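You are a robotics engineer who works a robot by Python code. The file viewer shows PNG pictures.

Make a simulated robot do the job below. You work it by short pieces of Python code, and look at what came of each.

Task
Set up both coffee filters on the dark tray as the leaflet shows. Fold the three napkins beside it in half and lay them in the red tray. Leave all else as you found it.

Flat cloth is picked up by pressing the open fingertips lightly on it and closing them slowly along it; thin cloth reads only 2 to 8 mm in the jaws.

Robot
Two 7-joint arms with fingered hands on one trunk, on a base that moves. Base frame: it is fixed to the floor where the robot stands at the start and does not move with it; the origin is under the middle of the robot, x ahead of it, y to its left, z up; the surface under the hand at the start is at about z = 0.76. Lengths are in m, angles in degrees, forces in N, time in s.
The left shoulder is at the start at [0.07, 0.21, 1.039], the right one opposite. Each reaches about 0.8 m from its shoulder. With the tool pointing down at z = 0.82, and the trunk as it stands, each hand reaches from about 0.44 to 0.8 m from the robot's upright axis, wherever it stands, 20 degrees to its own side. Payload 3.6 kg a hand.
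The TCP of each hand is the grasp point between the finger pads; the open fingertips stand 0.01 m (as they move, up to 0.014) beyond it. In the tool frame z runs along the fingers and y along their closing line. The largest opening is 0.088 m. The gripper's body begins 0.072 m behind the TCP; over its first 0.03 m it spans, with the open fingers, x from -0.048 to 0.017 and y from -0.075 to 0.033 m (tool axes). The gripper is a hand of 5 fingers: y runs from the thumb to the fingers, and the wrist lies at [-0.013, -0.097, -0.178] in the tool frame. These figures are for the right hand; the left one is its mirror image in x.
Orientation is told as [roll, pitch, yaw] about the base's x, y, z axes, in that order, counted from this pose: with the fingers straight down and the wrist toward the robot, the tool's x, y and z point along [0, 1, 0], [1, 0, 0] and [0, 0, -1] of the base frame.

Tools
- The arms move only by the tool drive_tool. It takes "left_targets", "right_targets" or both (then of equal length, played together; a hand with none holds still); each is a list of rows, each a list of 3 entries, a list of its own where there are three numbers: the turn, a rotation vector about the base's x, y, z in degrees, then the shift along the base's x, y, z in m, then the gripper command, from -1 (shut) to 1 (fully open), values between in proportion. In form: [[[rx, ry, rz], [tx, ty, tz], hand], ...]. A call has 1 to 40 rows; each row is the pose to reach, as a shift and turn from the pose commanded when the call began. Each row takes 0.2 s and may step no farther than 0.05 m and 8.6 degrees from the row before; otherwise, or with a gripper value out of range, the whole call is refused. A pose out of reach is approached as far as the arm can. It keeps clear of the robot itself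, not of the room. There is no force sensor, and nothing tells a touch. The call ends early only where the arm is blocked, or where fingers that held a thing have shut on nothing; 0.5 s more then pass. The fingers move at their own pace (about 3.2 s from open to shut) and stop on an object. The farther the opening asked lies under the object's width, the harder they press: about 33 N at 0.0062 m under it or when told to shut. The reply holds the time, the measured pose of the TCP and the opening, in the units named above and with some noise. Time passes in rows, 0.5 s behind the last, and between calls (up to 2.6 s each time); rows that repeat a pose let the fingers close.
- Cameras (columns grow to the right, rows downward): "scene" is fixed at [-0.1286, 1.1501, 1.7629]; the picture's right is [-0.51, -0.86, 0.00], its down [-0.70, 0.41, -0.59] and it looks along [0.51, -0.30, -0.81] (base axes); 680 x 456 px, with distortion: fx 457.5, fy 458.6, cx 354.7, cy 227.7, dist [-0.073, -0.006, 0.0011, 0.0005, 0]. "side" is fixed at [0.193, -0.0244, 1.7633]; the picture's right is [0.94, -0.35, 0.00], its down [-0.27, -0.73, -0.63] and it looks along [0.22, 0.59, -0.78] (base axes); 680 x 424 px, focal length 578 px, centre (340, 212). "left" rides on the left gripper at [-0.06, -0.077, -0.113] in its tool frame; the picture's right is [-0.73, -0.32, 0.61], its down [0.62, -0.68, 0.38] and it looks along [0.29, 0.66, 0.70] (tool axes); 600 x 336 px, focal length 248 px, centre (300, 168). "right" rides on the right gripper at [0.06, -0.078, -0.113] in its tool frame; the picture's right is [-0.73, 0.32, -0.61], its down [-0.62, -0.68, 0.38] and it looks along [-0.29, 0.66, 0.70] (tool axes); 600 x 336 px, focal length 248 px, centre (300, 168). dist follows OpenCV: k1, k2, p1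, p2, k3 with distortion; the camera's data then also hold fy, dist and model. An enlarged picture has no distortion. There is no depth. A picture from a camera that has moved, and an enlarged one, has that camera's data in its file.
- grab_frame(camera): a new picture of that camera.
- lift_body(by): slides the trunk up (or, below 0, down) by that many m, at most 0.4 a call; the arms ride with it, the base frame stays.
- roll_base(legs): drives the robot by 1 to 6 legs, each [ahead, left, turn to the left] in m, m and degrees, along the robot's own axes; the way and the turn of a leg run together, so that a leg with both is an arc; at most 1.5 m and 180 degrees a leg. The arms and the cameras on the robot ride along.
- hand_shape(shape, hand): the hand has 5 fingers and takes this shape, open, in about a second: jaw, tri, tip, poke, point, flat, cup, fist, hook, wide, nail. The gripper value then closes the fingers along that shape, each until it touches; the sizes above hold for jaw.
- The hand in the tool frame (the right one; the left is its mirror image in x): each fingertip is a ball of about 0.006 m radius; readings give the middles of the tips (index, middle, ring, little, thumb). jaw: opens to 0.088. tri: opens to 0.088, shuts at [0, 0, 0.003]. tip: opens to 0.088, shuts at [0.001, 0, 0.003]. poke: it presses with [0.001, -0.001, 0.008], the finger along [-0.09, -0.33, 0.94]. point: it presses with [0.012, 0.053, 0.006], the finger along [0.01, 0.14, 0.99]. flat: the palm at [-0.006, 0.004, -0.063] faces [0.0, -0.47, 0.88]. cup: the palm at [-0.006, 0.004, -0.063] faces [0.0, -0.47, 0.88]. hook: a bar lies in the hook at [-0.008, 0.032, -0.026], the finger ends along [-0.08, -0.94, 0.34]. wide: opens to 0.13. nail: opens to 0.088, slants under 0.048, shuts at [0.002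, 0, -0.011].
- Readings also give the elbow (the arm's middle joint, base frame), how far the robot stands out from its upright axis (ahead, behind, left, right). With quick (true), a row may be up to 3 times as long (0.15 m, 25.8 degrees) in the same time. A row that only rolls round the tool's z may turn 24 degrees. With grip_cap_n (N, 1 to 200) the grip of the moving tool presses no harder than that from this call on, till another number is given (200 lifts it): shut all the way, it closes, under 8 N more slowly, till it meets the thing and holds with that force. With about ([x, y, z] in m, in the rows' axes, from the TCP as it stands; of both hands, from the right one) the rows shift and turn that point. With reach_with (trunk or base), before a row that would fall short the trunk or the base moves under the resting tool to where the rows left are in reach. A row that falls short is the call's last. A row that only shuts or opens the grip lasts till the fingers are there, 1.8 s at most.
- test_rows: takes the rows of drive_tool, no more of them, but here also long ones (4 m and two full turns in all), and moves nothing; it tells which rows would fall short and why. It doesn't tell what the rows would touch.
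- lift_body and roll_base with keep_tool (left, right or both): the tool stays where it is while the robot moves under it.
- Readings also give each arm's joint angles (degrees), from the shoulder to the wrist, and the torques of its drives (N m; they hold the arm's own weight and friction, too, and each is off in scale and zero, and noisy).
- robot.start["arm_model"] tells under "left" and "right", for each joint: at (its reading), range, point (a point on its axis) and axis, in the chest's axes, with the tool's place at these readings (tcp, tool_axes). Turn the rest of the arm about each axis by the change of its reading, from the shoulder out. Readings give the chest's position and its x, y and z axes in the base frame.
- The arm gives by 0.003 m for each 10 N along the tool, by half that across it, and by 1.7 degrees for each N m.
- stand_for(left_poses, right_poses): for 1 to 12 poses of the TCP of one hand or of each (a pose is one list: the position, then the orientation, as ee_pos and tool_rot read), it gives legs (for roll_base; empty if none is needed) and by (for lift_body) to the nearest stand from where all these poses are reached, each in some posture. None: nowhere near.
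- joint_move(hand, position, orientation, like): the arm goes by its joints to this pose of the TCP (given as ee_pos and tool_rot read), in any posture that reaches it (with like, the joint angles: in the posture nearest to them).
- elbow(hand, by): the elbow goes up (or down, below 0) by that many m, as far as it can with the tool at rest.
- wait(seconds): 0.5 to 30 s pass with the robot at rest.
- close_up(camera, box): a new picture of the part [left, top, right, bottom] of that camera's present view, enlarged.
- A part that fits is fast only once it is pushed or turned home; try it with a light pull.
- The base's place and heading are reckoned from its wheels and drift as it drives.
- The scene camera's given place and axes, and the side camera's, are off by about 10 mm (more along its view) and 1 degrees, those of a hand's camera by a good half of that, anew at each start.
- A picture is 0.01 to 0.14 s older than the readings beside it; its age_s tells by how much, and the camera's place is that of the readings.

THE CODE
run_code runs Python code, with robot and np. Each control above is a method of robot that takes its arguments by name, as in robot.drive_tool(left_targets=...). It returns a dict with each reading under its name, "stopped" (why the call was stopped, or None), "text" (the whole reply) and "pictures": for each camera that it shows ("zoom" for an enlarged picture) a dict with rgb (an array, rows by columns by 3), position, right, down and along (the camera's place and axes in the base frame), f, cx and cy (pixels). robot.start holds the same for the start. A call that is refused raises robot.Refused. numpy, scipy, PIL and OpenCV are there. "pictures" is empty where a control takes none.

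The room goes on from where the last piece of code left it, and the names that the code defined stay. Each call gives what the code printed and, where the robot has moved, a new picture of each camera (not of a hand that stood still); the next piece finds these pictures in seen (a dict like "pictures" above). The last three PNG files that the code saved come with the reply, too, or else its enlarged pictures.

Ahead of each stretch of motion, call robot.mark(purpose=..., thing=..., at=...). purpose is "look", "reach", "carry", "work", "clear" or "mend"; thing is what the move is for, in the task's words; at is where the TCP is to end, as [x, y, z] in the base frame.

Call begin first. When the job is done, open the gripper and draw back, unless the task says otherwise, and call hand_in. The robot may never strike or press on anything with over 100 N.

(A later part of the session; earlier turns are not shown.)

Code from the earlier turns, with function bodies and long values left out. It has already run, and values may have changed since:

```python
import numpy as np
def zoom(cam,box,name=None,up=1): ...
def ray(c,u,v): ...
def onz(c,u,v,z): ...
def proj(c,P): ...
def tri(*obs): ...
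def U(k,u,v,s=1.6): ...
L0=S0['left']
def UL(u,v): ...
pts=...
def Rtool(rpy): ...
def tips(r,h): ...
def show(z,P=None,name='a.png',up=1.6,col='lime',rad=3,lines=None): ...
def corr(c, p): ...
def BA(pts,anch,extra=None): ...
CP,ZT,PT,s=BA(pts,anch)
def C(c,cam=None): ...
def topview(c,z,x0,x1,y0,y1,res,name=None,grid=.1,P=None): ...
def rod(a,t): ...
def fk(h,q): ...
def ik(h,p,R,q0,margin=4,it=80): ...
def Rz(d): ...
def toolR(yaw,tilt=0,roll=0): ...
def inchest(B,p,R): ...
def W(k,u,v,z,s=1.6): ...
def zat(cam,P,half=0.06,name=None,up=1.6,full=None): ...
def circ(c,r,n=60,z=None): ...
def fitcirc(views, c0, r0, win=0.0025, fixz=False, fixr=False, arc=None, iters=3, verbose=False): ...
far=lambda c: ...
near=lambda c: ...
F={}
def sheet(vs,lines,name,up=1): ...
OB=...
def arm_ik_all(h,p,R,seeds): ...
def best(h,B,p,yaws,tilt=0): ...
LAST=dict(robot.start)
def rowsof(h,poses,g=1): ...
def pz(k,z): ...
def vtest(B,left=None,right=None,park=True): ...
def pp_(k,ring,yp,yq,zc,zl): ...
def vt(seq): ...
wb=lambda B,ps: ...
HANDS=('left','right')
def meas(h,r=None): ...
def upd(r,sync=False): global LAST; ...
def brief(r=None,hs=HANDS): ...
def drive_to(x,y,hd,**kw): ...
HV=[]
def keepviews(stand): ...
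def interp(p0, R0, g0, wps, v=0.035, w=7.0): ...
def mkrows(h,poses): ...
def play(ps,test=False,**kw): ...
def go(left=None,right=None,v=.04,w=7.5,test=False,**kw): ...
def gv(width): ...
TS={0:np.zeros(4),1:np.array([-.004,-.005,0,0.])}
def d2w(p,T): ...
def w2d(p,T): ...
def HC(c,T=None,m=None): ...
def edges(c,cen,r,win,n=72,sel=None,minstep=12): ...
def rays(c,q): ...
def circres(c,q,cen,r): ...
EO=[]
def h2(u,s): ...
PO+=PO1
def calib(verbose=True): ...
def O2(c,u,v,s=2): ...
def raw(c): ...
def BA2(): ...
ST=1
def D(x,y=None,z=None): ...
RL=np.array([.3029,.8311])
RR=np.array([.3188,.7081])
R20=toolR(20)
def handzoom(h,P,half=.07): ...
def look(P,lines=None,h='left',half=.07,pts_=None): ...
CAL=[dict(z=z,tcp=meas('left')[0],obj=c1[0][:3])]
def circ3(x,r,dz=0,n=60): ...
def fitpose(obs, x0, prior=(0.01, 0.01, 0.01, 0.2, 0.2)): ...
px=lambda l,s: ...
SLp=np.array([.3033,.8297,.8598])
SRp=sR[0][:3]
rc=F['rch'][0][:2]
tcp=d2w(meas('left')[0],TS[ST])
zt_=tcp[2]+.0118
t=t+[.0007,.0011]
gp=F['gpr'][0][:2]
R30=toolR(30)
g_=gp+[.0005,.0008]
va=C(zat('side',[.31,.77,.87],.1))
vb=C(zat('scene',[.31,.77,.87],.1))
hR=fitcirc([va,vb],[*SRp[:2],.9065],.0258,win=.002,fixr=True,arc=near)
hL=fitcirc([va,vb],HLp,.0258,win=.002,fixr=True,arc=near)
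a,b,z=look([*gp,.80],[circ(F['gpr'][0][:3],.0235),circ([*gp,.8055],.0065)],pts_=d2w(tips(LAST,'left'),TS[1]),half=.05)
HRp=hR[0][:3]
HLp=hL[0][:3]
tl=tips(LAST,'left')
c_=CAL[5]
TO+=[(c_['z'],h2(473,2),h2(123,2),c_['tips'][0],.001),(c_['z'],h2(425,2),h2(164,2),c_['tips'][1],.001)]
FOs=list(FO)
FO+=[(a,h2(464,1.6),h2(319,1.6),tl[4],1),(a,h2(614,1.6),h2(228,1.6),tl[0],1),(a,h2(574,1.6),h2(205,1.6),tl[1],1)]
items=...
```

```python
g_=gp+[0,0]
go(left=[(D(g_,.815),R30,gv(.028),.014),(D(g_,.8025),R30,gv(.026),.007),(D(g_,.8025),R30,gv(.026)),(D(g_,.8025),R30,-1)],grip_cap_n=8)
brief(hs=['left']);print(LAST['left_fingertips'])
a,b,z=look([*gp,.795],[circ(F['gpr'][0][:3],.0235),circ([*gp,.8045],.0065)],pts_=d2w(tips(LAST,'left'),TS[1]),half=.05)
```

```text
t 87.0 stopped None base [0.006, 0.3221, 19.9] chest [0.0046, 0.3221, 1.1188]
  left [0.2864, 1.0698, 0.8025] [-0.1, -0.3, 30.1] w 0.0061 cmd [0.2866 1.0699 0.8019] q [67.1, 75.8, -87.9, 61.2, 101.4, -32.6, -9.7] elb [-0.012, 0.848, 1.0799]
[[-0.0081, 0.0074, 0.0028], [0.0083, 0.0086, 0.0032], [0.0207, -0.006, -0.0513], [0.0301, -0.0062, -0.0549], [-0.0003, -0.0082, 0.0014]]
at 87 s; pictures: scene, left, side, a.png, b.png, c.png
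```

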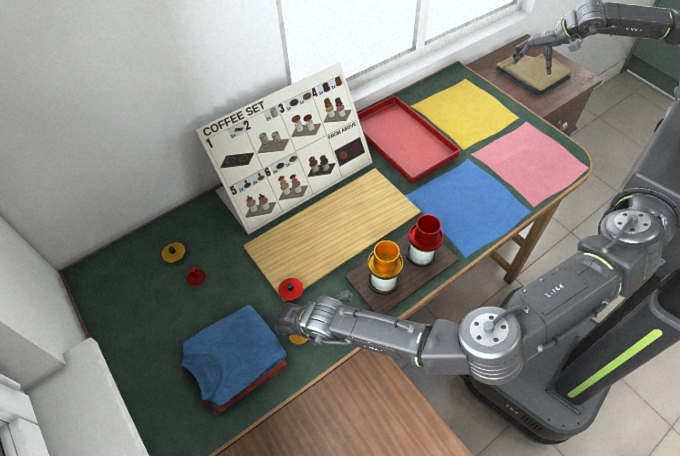

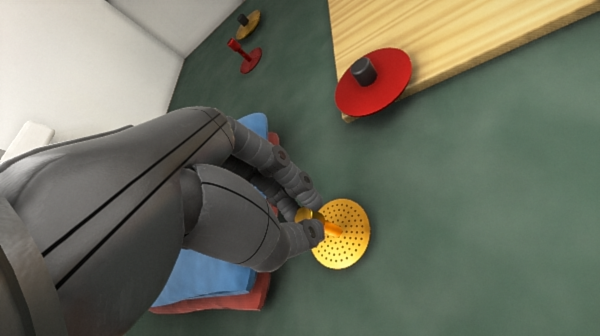

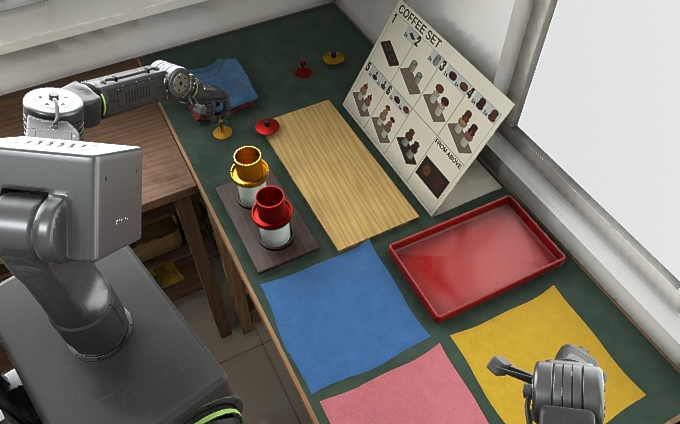

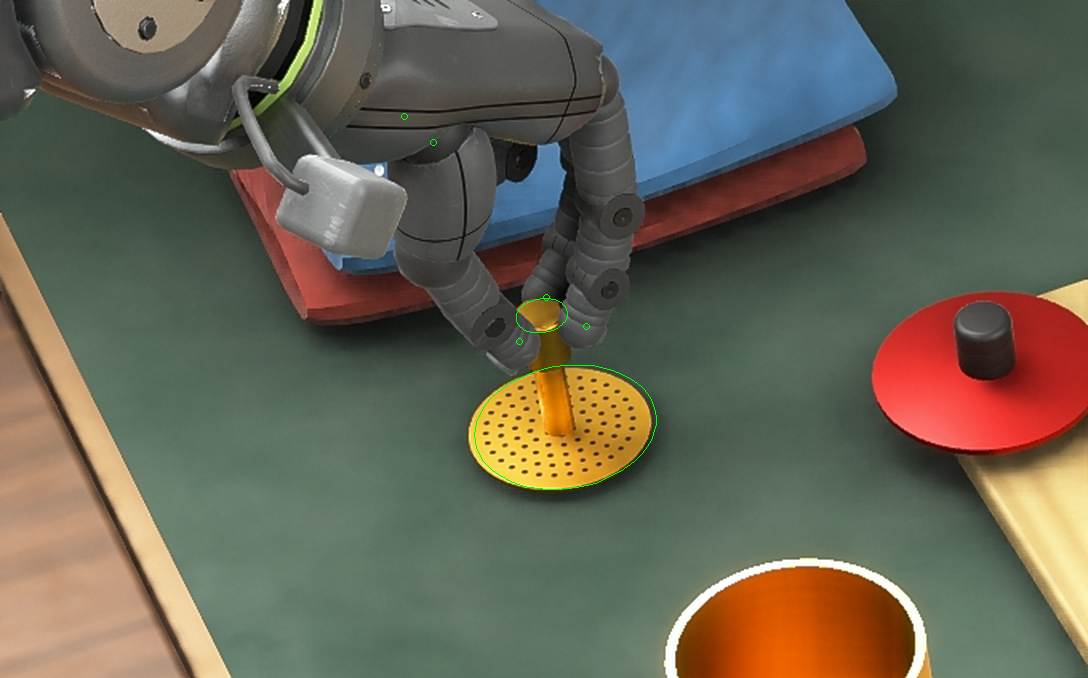

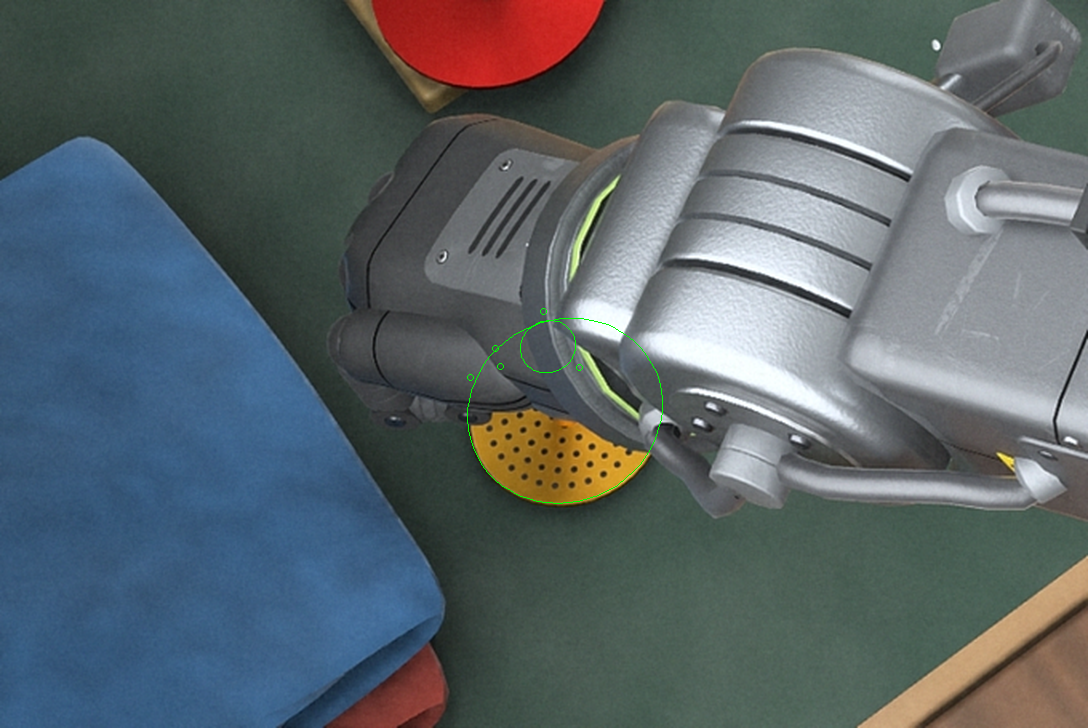

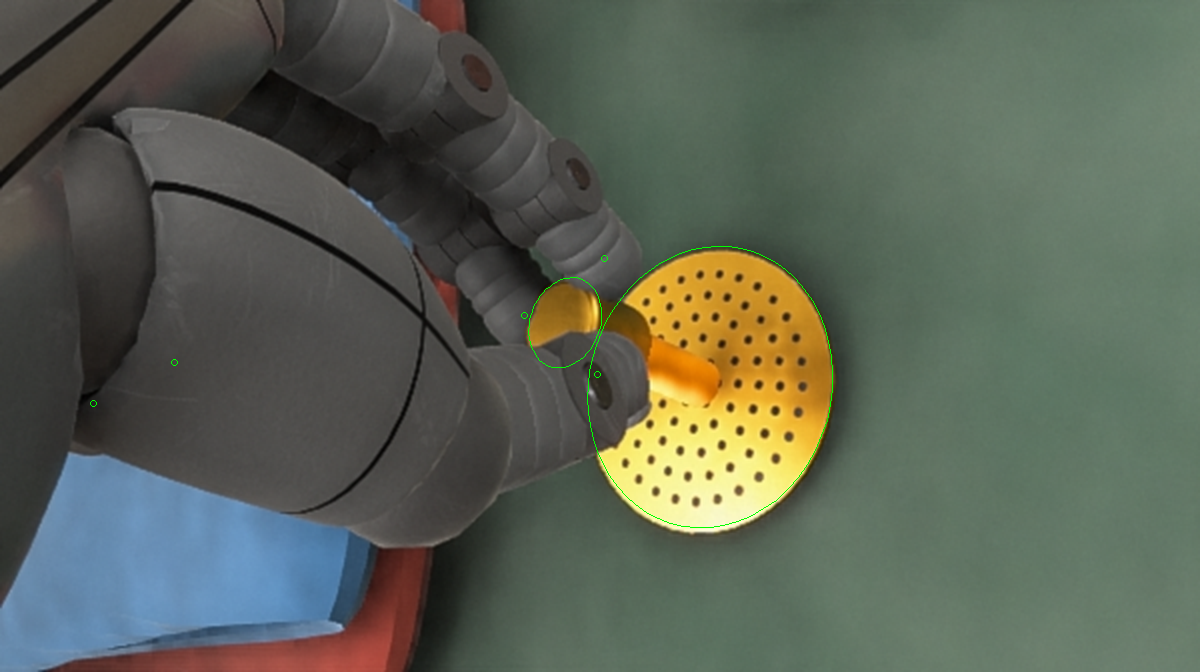

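```python
p_,R_=meas('left')
def intool(P): return R_.T@(w2d(P,TS[ST])-p_)
for n,s_,h_ in[('thumbIP',(494,327),(598,384)),('idxDIP',(610,291),(576,173)),('idxPIP',(623,216),(478,72))]:
    P,e=tri((a,*px([s_],1.6)[0]),(HC(z),*px([h_],2)[0]));print(n,intool(P),e)
robot.mark(purpose='carry',thing='gold press',at=D(HLp[:2],.905).tolist())
t=HLp[:2]+[.001,.0005]
go(left=[(D(gp+[0,-.003],.83),R30,-1,.014),(D(gp+[.005,-.08],.945),toolR(25),-1,.035),(D(t+[0,.07],.965),R20,-1,.035),(D(t,.964),R20,-1,.025),(D(t,.954),R20,-1,.01)])
brief(hs=['left']);print(LAST['left_fingertips'])
tcp=d2w(meas('left')[0],TS[ST]);zt_=tcp[2]-.0371
a,b,z=look([*HLp[:2],.925],[circ([*HLp[:2],zt_],.0235),circ(HLp,.0258)],half=.05)
print(fitcirc([a,HC(z)],[*HLp[:2],zt_],.0235,win=.0015,fixr=True),HLp,zt_)
```

```text
thumbIP [-0.0101 -0.0211 -0.0187] [0.00034713576248029775, 0.00034713576248028723]
idxDIP [-0.0159  0.0113 -0.0114] [0.0003126485061362836, 0.0003126485061362613]
idxPIP [-0.0176  0.0184 -0.0318] [0.0002807557124334385, 0.00028075571243341586]
t 90.9 stopped None base [0.006, 0.3221, 19.9] chest [0.0045, 0.3216, 1.1188]
  left [0.3054, 0.8302, 0.954] [-0.3, 0.0, 20.0] w 0.0046 cmd [0.3056 0.8303 0.9534] q [77.7, 90.5, -75.1, 122.2, 70.3, -61.1, 37.1] elb [-0.0829, 0.84, 1.121]
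[[-0.0079, 0.0062, 0.0035], [0.0072, 0.0093, 0.003], [0.0215, -0.0039, -0.0552], [0.0308, -0.0041, -0.0587], [-0.0012, -0.0099, 0.0017]]
(array([0.3043, 0.8289, 0.9174, 0.0235]), 0.20006149383067912, 148) [0.3032 0.8295 0.9061] 0.9175495339190499
at 91 s; pictures: scene, left, side, a.png, b.png, c.png
```

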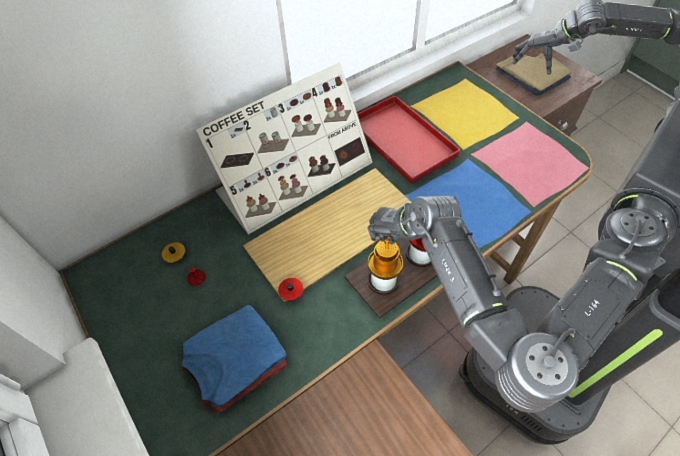

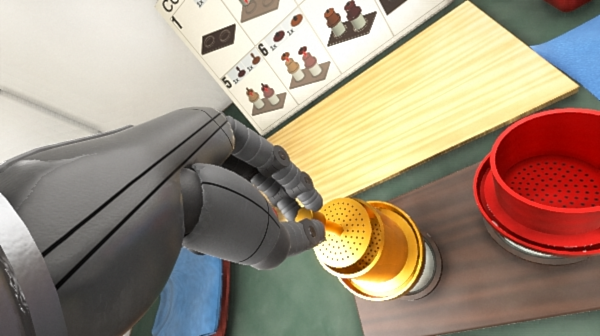

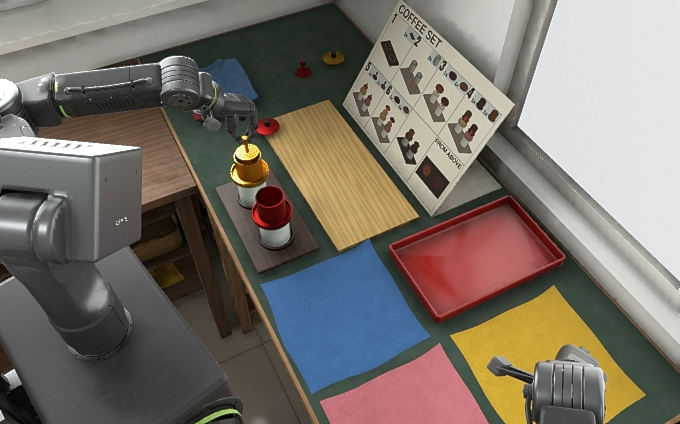

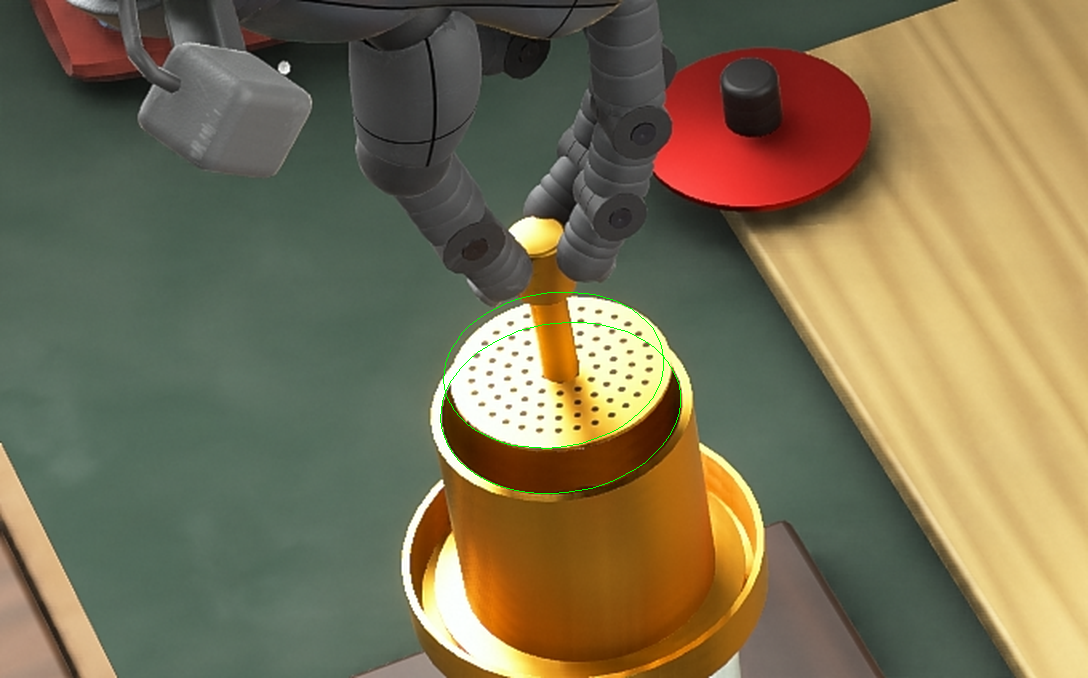

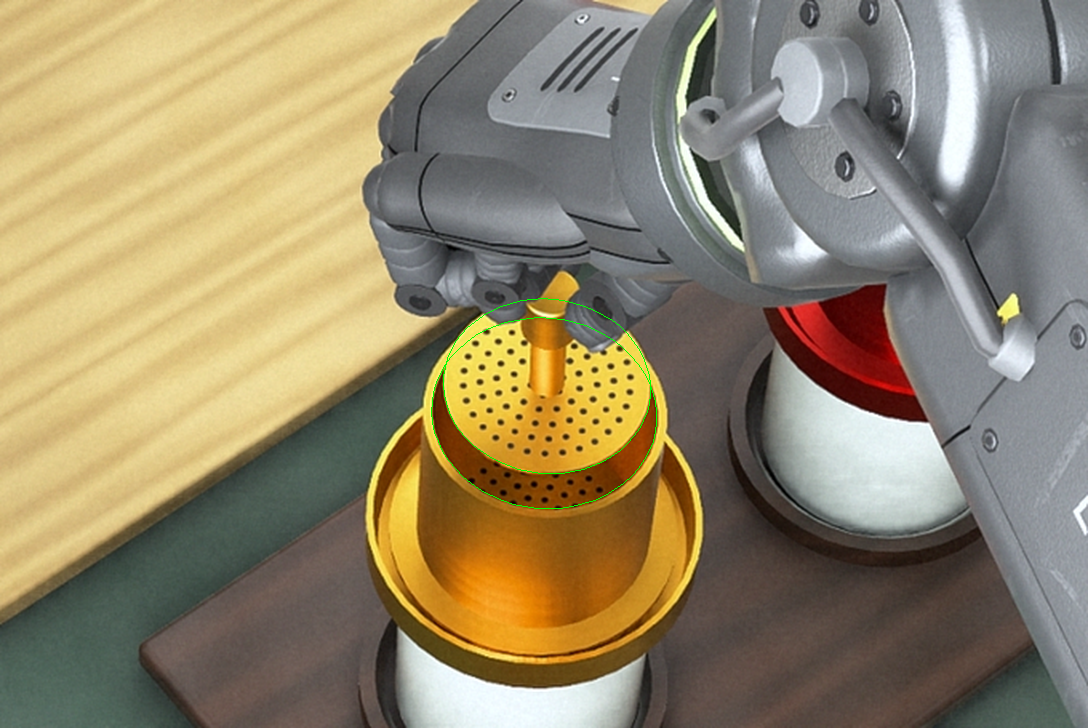

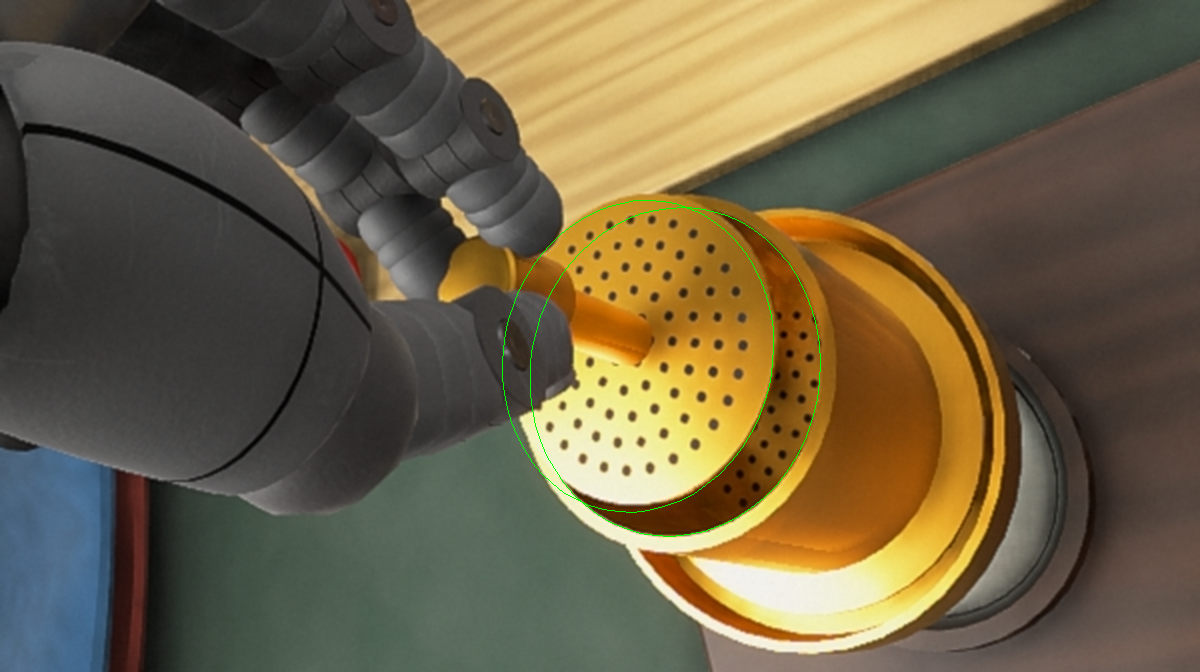

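```python
t=t+[-.001,.0006]
go(left=[(D(t,.946),R20,-1,.008),(D(t,.934),R20,-1,.006),(D(t,.908),R20,-1,.01),(D(t,.9025),R20,-1,.006),(D(t,.9025),R20,-1)])
brief(hs=['left'])
a,b,z=look([*HLp[:2],.905],[circ(HLp,.0258)],half=.05)
```

```text
t 92.8 stopped None base [0.006, 0.3221, 19.9] chest [0.0044, 0.3215, 1.1188]
  left [0.3046, 0.8304, 0.9026] [-0.3, -0.1, 20.0] w 0.0046 cmd [0.3046 0.8309 0.9019] q [71.8, 90.2, -79.3, 121.8, 62.7, -53.1, 41.1] elb [-0.082, 0.84, 1.116]
at 93 s; pictures: scene, left, side, a.png, b.png, c.png
```

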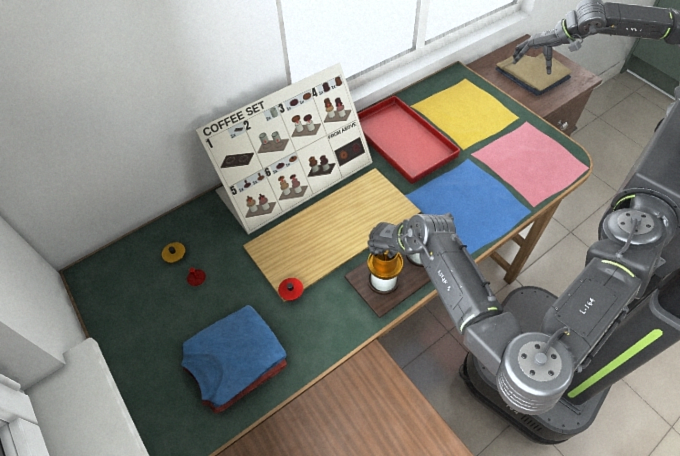

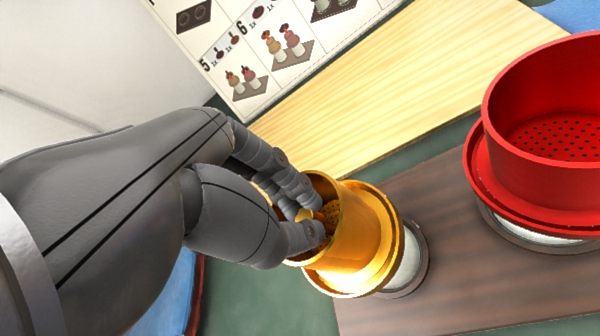

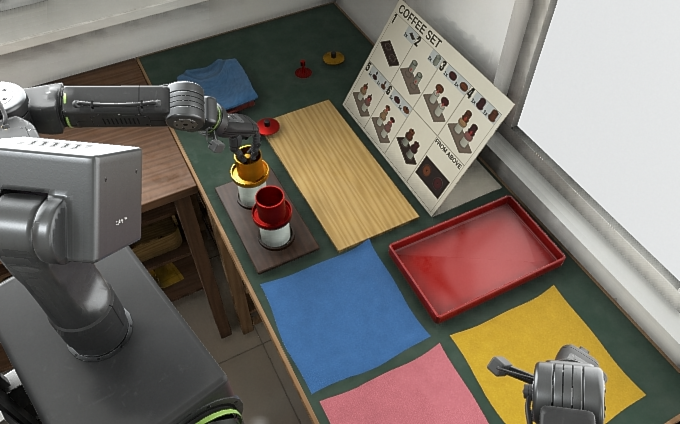

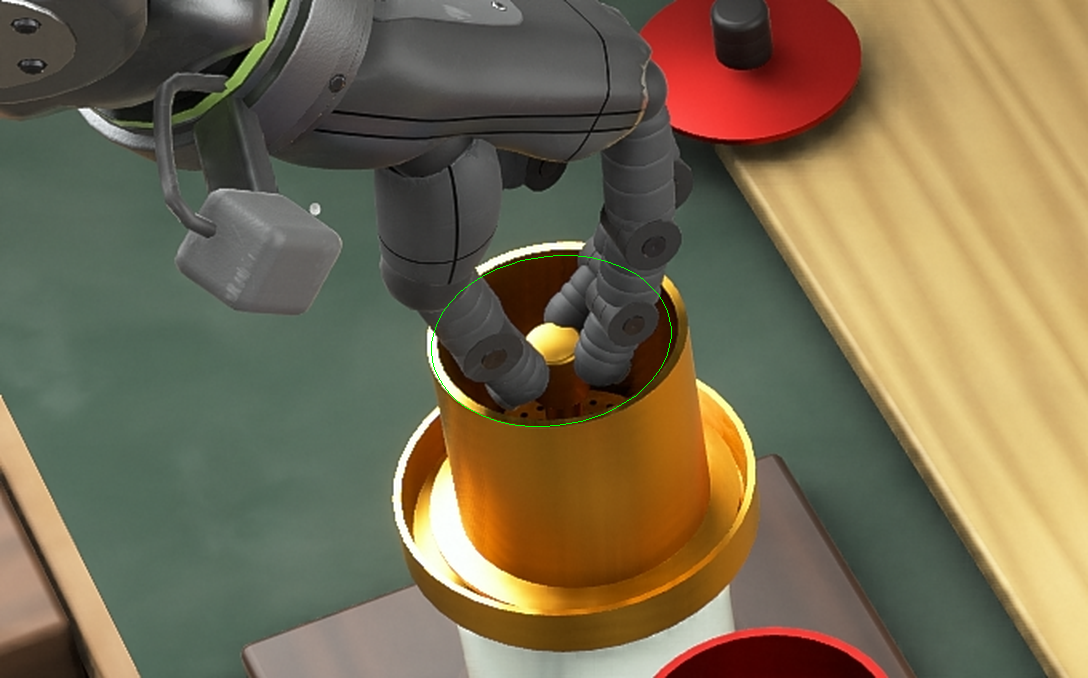

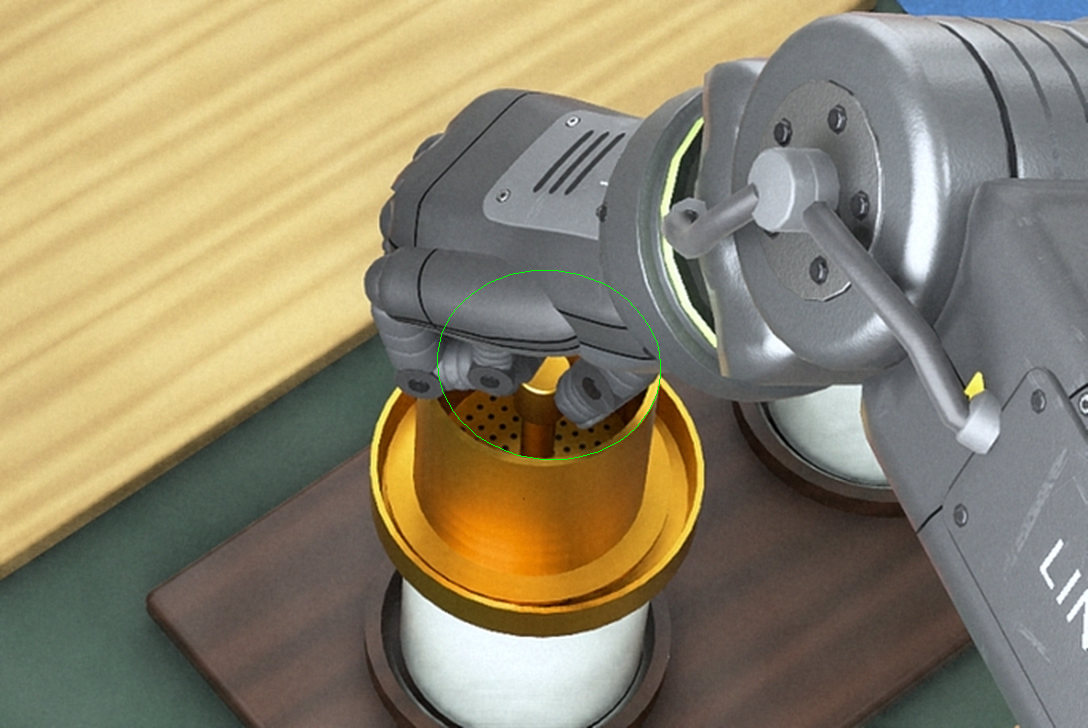

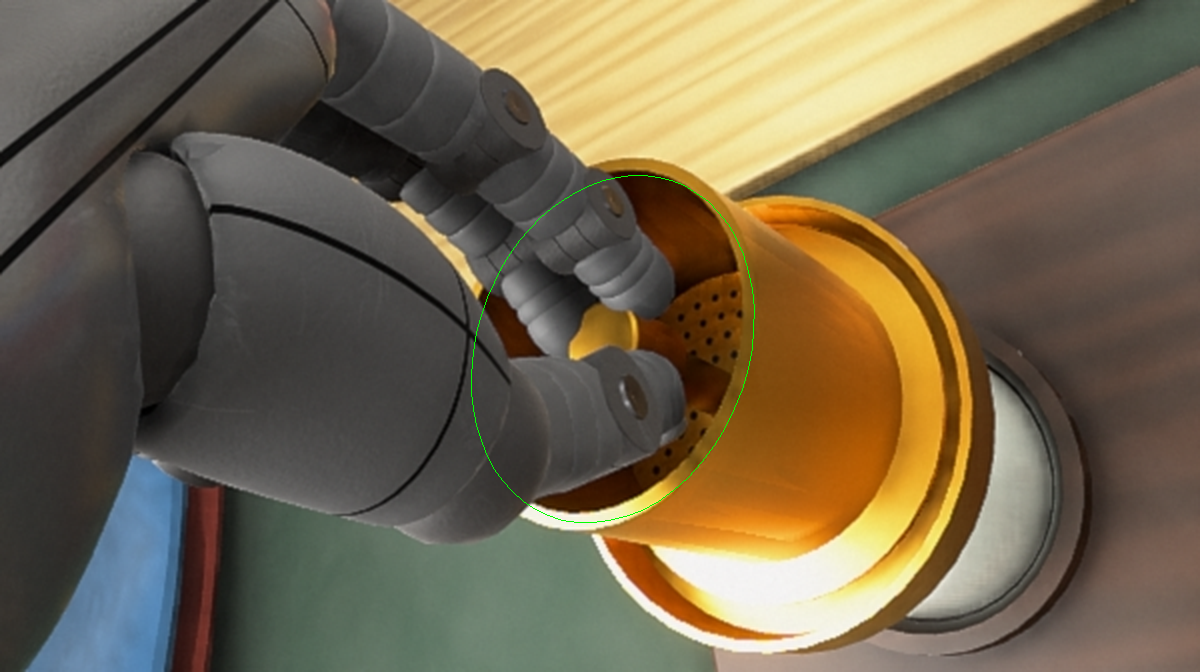

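```python
obs=[(a,px([(478,277),(520,256),(570,250),(677,310),(668,352),(640,390),(600,411),(550,418),(500,409),(455,385),(438,345)],1.6),.0258,0),
 (HC(z),px([(610,173),(660,176),(705,199),(735,245),(744,300),(735,365),(710,425),(665,485),(600,513),(550,509)],2),.0258,0),
 (b,px([(445,405),(475,440),(530,459),(590,449),(630,420)],1.6),.0258,0)]
x,e=fitpose(obs,np.array([*HLp,0,0]));print(x,np.degrees(x[3:]),e,HLp)
print(fitcirc([a,b],SLp,.04,win=.002,fixr=True,arc=near),SLp)
print(d2w(meas('left')[0],TS[1]),d2w(tips(LAST,'left'),TS[1]))
sheet([a,b,HC(z)],[circ3(x,.0258),circ3(x,.0342,-.052),circ(SLp,.04)],'a.png')
```

```text
[ 0.3048  0.8311  0.9059 -0.0043  0.0022] [-0.2463  0.1263] [-0.1  0.3 -0.   0.5 -0.7  0.   0.1 -0.5 -1.1 -0.3 -0.2 -0.1 -0.2  0.4  0.5  0.3  0.   0.1  0.8  0.3  0.  -0.8  0.3  0.4 -0.  -0.2  0.   0.  -0.  -0.   0. ] [0.3032 0.8295 0.9061]
(array([0.303 , 0.8302, 0.861 , 0.04  ]), 0.10154575364745498, 96) [0.3033 0.8297 0.8598]
[0.3032 0.8301 0.9032] [[0.3119 0.8256 0.8992]
 [0.3095 0.84   0.9002]
 [0.2935 0.8493 0.9576]
 [0.2886 0.8579 0.9618]
 [0.2936 0.827  0.9009]]
at 93 s; pictures: a.png
```

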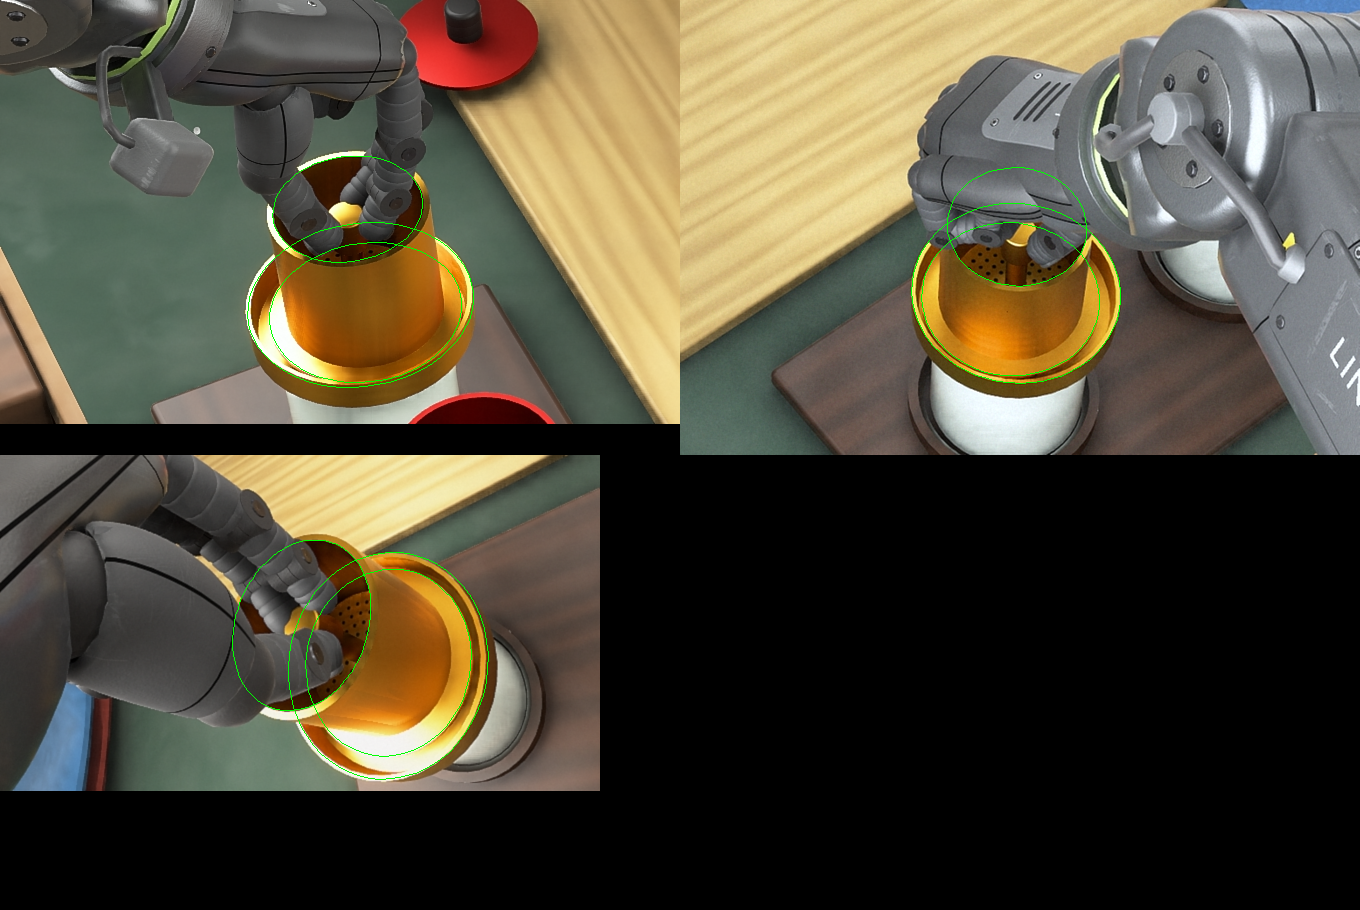

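```python
robot.mark(purpose='clear',thing='gold press',at=D(t,.96).tolist())
go(left=[(D(t,.9025),R20,gv(.015)),(D(t,.9025),R20,gv(.015)),(D(t,.925),R20,gv(.015),.012),(D(t+[.02,.03],.965),R20,gv(.032),.03)])
brief(hs=['left']);print(LAST['left_fingertips'])
a,b,z=look([*HLp[:2],.89],[circ(HLp,.0258)],half=.05)
```

```text
t 95.5 stopped None base [0.006, 0.3221, 19.9] chest [0.0045, 0.3216, 1.1188]
  left [0.3244, 0.8609, 0.9651] [-0.3, 0.0, 20.0] w 0.0317 cmd [0.3246 0.8609 0.9644] q [77.1, 86.9, -72.0, 113.5, 73.8, -62.0, 30.5] elb [-0.065, 0.844, 1.118]
[[-0.0082, 0.0221, 0.003], [0.0064, 0.022, 0.0026], [0.021, -0.0068, -0.049], [0.0295, -0.0063, -0.0537], [-0.0004, -0.0236, 0.0029]]
at 96 s; pictures: scene, left, side, a.png, b.png, c.png
```

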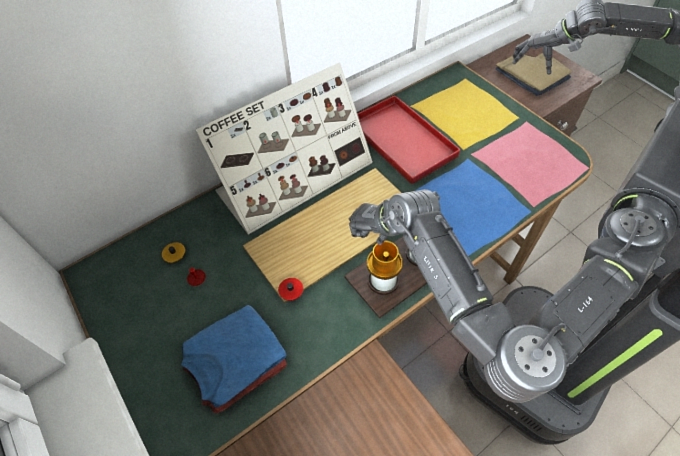

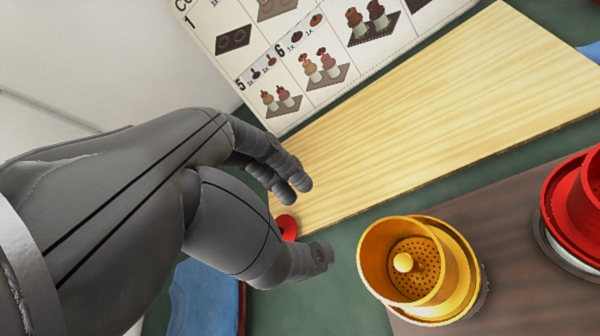

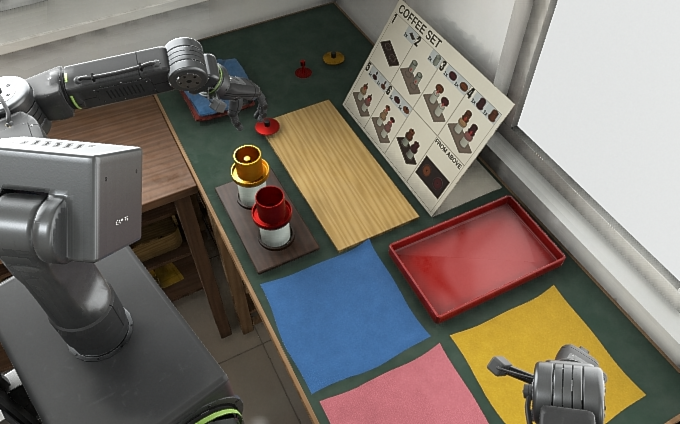

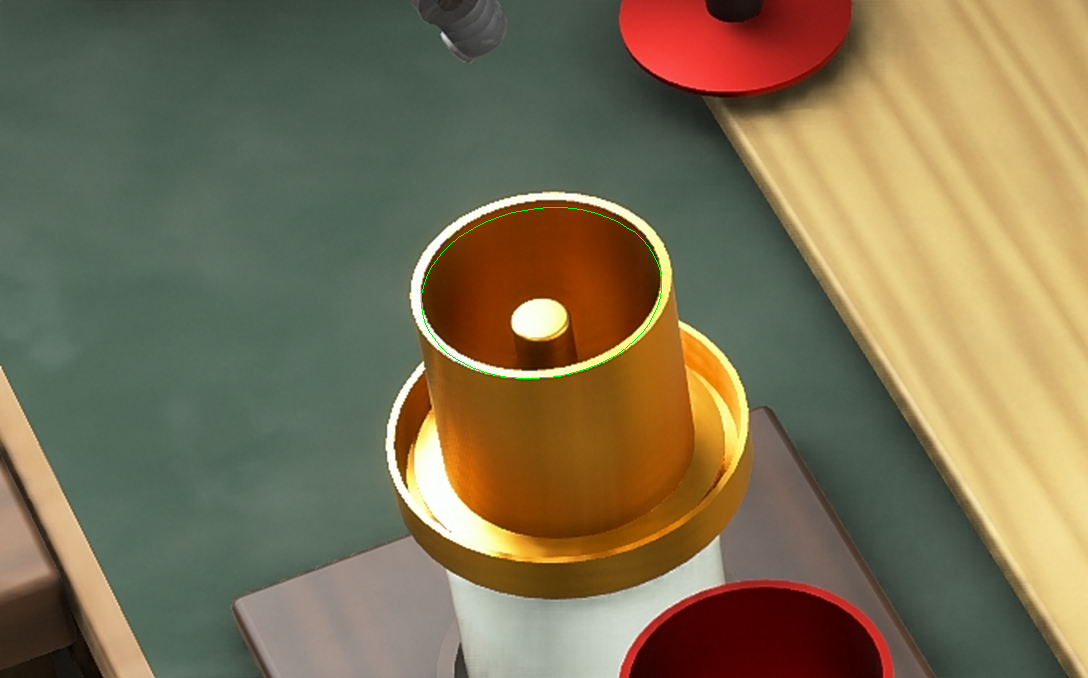

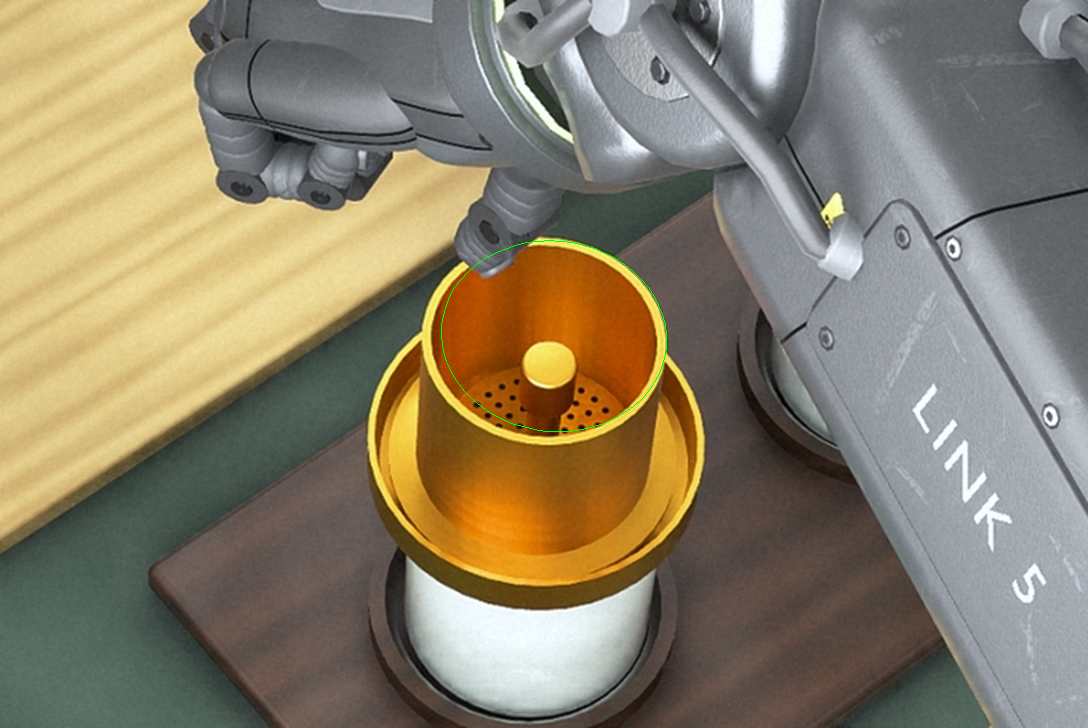

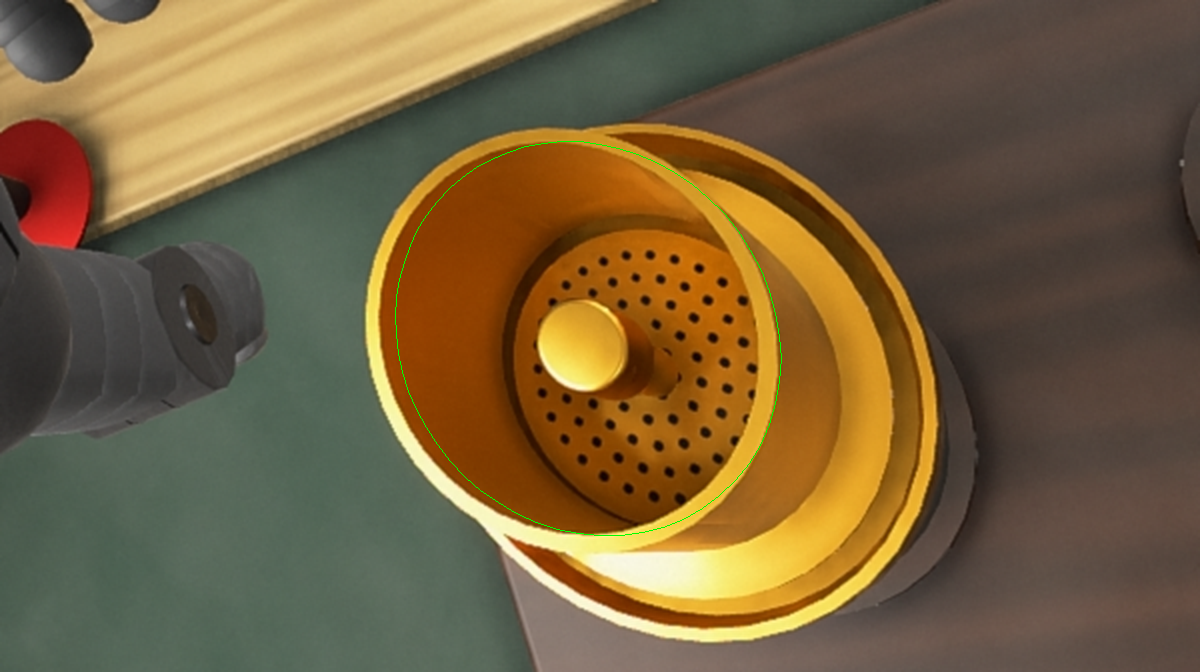

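```python
hL=fitcirc([a,b],[.3036,.8316,.9061],.0258,win=.0015,fixr=True,arc=near);print(hL);HLp=hL[0][:3]
print('knob',tri((a,*px([(540,319)],1.6)[0]),(b,*px([(549,364)],1.6)[0]),(HC(z),*px([(581,345)],2)[0])))
OB.update(rpr=[.5453,1.2267,.8025],glid=[.6434,1.2543,.785],rlid=[.3919,1.037,.795],Rlo=[*HRp[:2],.9],Llo=[*HLp[:2],.9])
def vt(seq):
    cp=np.array(LAST['chest position']);hd=LAST['robot x, y, heading'][2]
    ps=[]
    for B,p,R in seq:
        pp,RR=inchest(B,p,R);ps.append((Rz(hd)@pp+cp,Rz(hd)@RR))
    try: r=robot.test_rows(left_targets=rowsof('left',ps))
    except robot.Refused as e: return 'REFUSED '+str(e)
    return ' | '.join(l.split('; with reach')[0] for l in r['text'].split('\n') if 'fingertips' not in l)
def seqf(k,ring,yp,yq,zl,mid=(.45,.9)):
    return [(pz(k,.86),toolR(yp)),(OB[k],toolR(yp)),(pz(k,.86),toolR(yp)),([*mid,.96],toolR((yp+2*yq)/3)),(pz(ring,.965),toolR(yq)),(pz(ring,zl),toolR(yq)),(pz(ring,.965),toolR(yq)),([*mid,.96],toolR((yp+2*yq)/3))]
for B2 in[(0.04,.64,7,1.12),(0.05,.65,7,1.12),(0.05,.65,7,1.07),(0.05,.65,12,1.07),(0.06,.66,12,1.12),(0.06,.66,7,1.2)]:
  for yq in(-95,-80):
    print(B2,yq,'P',vt(wb(B2,seqf('rpr','Rlo',10,yq,.9)))[:150])
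    print(B2,yq,'L',vt(wb(B2,seqf('glid','Llo',35,yq,.92)))[:150])
```

```text
(array([0.3036, 0.8322, 0.9059, 0.0258]), 0.08925185832029184, 96)
knob (array([0.3019, 0.8312, 0.8966]), [8.134854126087173e-05, 9.01711603937184e-05, 6.0703742733058065e-05])
(0.04, 0.64, 7, 1.12) -95 P every row is in reach
(0.04, 0.64, 7, 1.12) -95 L left hand would fall short: row 2 (row 2: the arm is stretched; short by 0.037 m and 0.0 degrees; another posture of the arm reaches the last pose
(0.04, 0.64, 7, 1.12) -80 P left hand would fall short: row 5, 6, 7 (row 5: joint 4 at its end (1 is at the shoulder); short by 0.013 m and 1.0 degrees; another posture of the ar
(0.04, 0.64, 7, 1.12) -80 L left hand would fall short: row 2, 5, 6, 7 (row 2: the arm is stretched; short by 0.037 m and 0.0 degrees; another posture of the arm reaches the last
(0.05, 0.65, 7, 1.12) -95 P every row is in reach
(0.05, 0.65, 7, 1.12) -95 L every row is in reach
(0.05, 0.65, 7, 1.12) -80 P left hand would fall short: row 5, 6, 7 (row 5: joint 4 at its end (1 is at the shoulder); short by 0.048 m and 6.0 degrees; another posture of the ar
(0.05, 0.65, 7, 1.12) -80 L left hand would fall short: row 5, 6, 7, 8 (row 5: joint 4 at its end (1 is at the shoulder); short by 0.039 m and 9.0 degrees; another posture of the
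(0.05, 0.65, 7, 1.07) -95 P every row is in reach
(0.05, 0.65, 7, 1.07) -95 L every row is in reach
(0.05, 0.65, 7, 1.07) -80 P left hand would fall short: row 6, 7 (row 6: joint 4 at its end (1 is at the shoulder); short by 0.065 m and 0.0 degrees; another posture of the arm r
(0.05, 0.65, 7, 1.07) -80 L left hand would fall short: row 5, 6, 7 (row 5: joint 4 at its end (1 is at the shoulder); short by 0.022 m and 5.0 degrees; another posture of the ar
(0.05, 0.65, 12, 1.07) -95 P every row is in reach
(0.05, 0.65, 12, 1.07) -95 L every row is in reach
(0.05, 0.65, 12, 1.07) -80 P every row is in reach
(0.05, 0.65, 12, 1.07) -80 L left hand would fall short: row 6 (row 6: joint 4 at its end (1 is at the shoulder); short by 0.023 m and 0.0 degrees; another posture of the arm reac
(0.06, 0.66, 12, 1.12) -95 P every row is in reach
(0.06, 0.66, 12, 1.12) -95 L every row is in reach
(0.06, 0.66, 12, 1.12) -80 P every row is in reach
(0.06, 0.66, 12, 1.12) -80 L left hand would fall short: row 5, 6, 7 (row 5: joint 4 at its end (1 is at the shoulder); short by 0.031 m and 7.0 degrees; another posture of the ar
(0.06, 0.66, 7, 1.2) -95 P every row is in reach
(0.06, 0.66, 7, 1.2) -95 L left hand would fall short: row 2, 5, 7 (row 2: the arm is stretched; short by 0.023 m and 0.0 degrees; another posture of the arm reaches the last po
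(0.06, 0.66, 7, 1.2) -80 P left hand would fall short: row 5, 6, 7, 8 (row 5: joint 4 at its end (1 is at the shoulder); short by 0.06 m and 7.0 degrees; another posture of the 
(0.06, 0.66, 7, 1.2) -80 L left hand would fall short: row 2, 5, 6, 7, 8 (row 2: the arm is stretched; short by 0.023 m and 0.0 degrees; another posture of the arm reaches the l
at 96 s; pictures: scene, side
```

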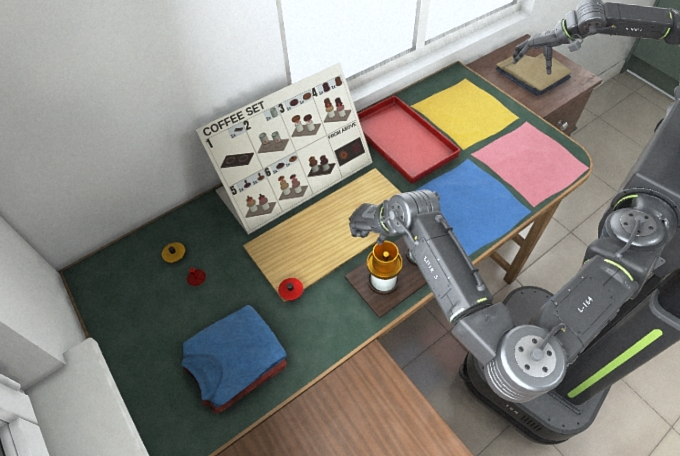

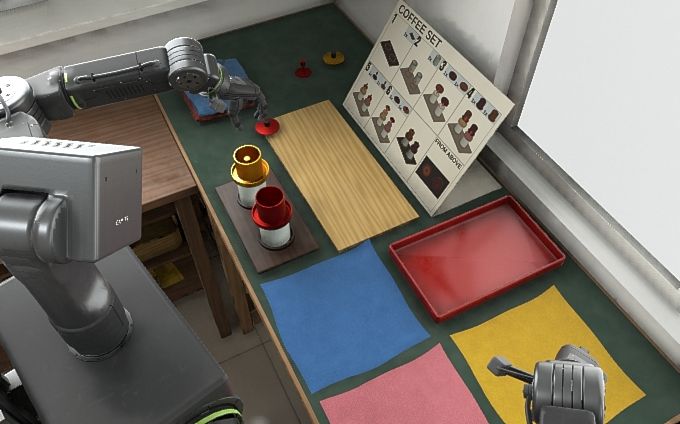

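```python
def boxl(B,x0,x1,y0,y1,z):
    return np.array([Rz(B[2])@[x,y,0]+[B[0],B[1],z] for x,y in[(x0,y0),(x1,y0),(x1,y1),(x0,y1),(x0,y0)]])
Bc=LAST['robot x, y, heading']
zs=zoom('scene',[430,130,680,456]);zs['cam']='scene'
show(C(zs),None,'a.png',2,lines=[boxl(Bc,-.23,.23,-.22,.22,.04),boxl(Bc,-.23,.23,-.22,.22,.2),boxl(Bc,-.12,.12,-.14,.14,1.12),boxl(Bc,-.12,.12,-.14,.14,.82)])
zd=zoom('side',[0,130,330,424]);zd['cam']='side'
show(C(zd),None,'b.png',2,lines=[boxl(Bc,-.12,.12,-.14,.14,1.2),boxl(Bc,-.12,.12,-.14,.14,.82)])
print('wood leg',W('under',550,466,0),W('under',574,459,0))
print('green leg',W('under',604,456,0),W('under',627,447,0))
print('wood edge',W('under',484,90,.762),W('under',0,255,.762))
print('green edge',W('under',447,0,.762),W('under',778,678,.762))
c=HC(HV[0])
for zz in(.1,.15,.2,.25,.3): print(zz,onz(c,830/2,325/2,zz),onz(c,1199/2,165/2,zz), onz(HC(L0),640/2,535/2,zz),onz(HC(L0),1005/2,230/2,zz))
```

```text
wood leg [0.128  0.9389 0.    ] [0.1607 0.9379 0.    ]
green leg [0.1998 0.9283 0.    ] [0.2324 0.9306 0.    ]
wood edge [0.1847 0.9187 0.762 ] [-0.238  0.875  0.762]
green edge [0.1737 1.0484 0.762 ] [0.2691 0.3093 0.762 ]
0.1 [0.455  0.9432 0.1   ] [0.5031 0.3777 0.1   ] [0.4663 0.9776 0.1   ] [0.5501 0.1374 0.1   ]
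0.15 [0.4288 0.9367 0.15  ] [0.4744 0.3998 0.15  ] [0.4466 0.9507 0.15  ] [0.5258 0.1568 0.15  ]
0.2 [0.4026 0.9302 0.2   ] [0.4458 0.422  0.2   ] [0.4268 0.9237 0.2   ] [0.5014 0.1763 0.2   ]
0.25 [0.3763 0.9238 0.25  ] [0.4171 0.4442 0.25  ] [0.4071 0.8968 0.25  ] [0.477  0.1957 0.25  ]
0.3 [0.3501 0.9173 0.3   ] [0.3884 0.4663 0.3   ] [0.3874 0.8699 0.3   ] [0.4527 0.2152 0.3   ]
at 96 s; pictures: a.png, b.png
```

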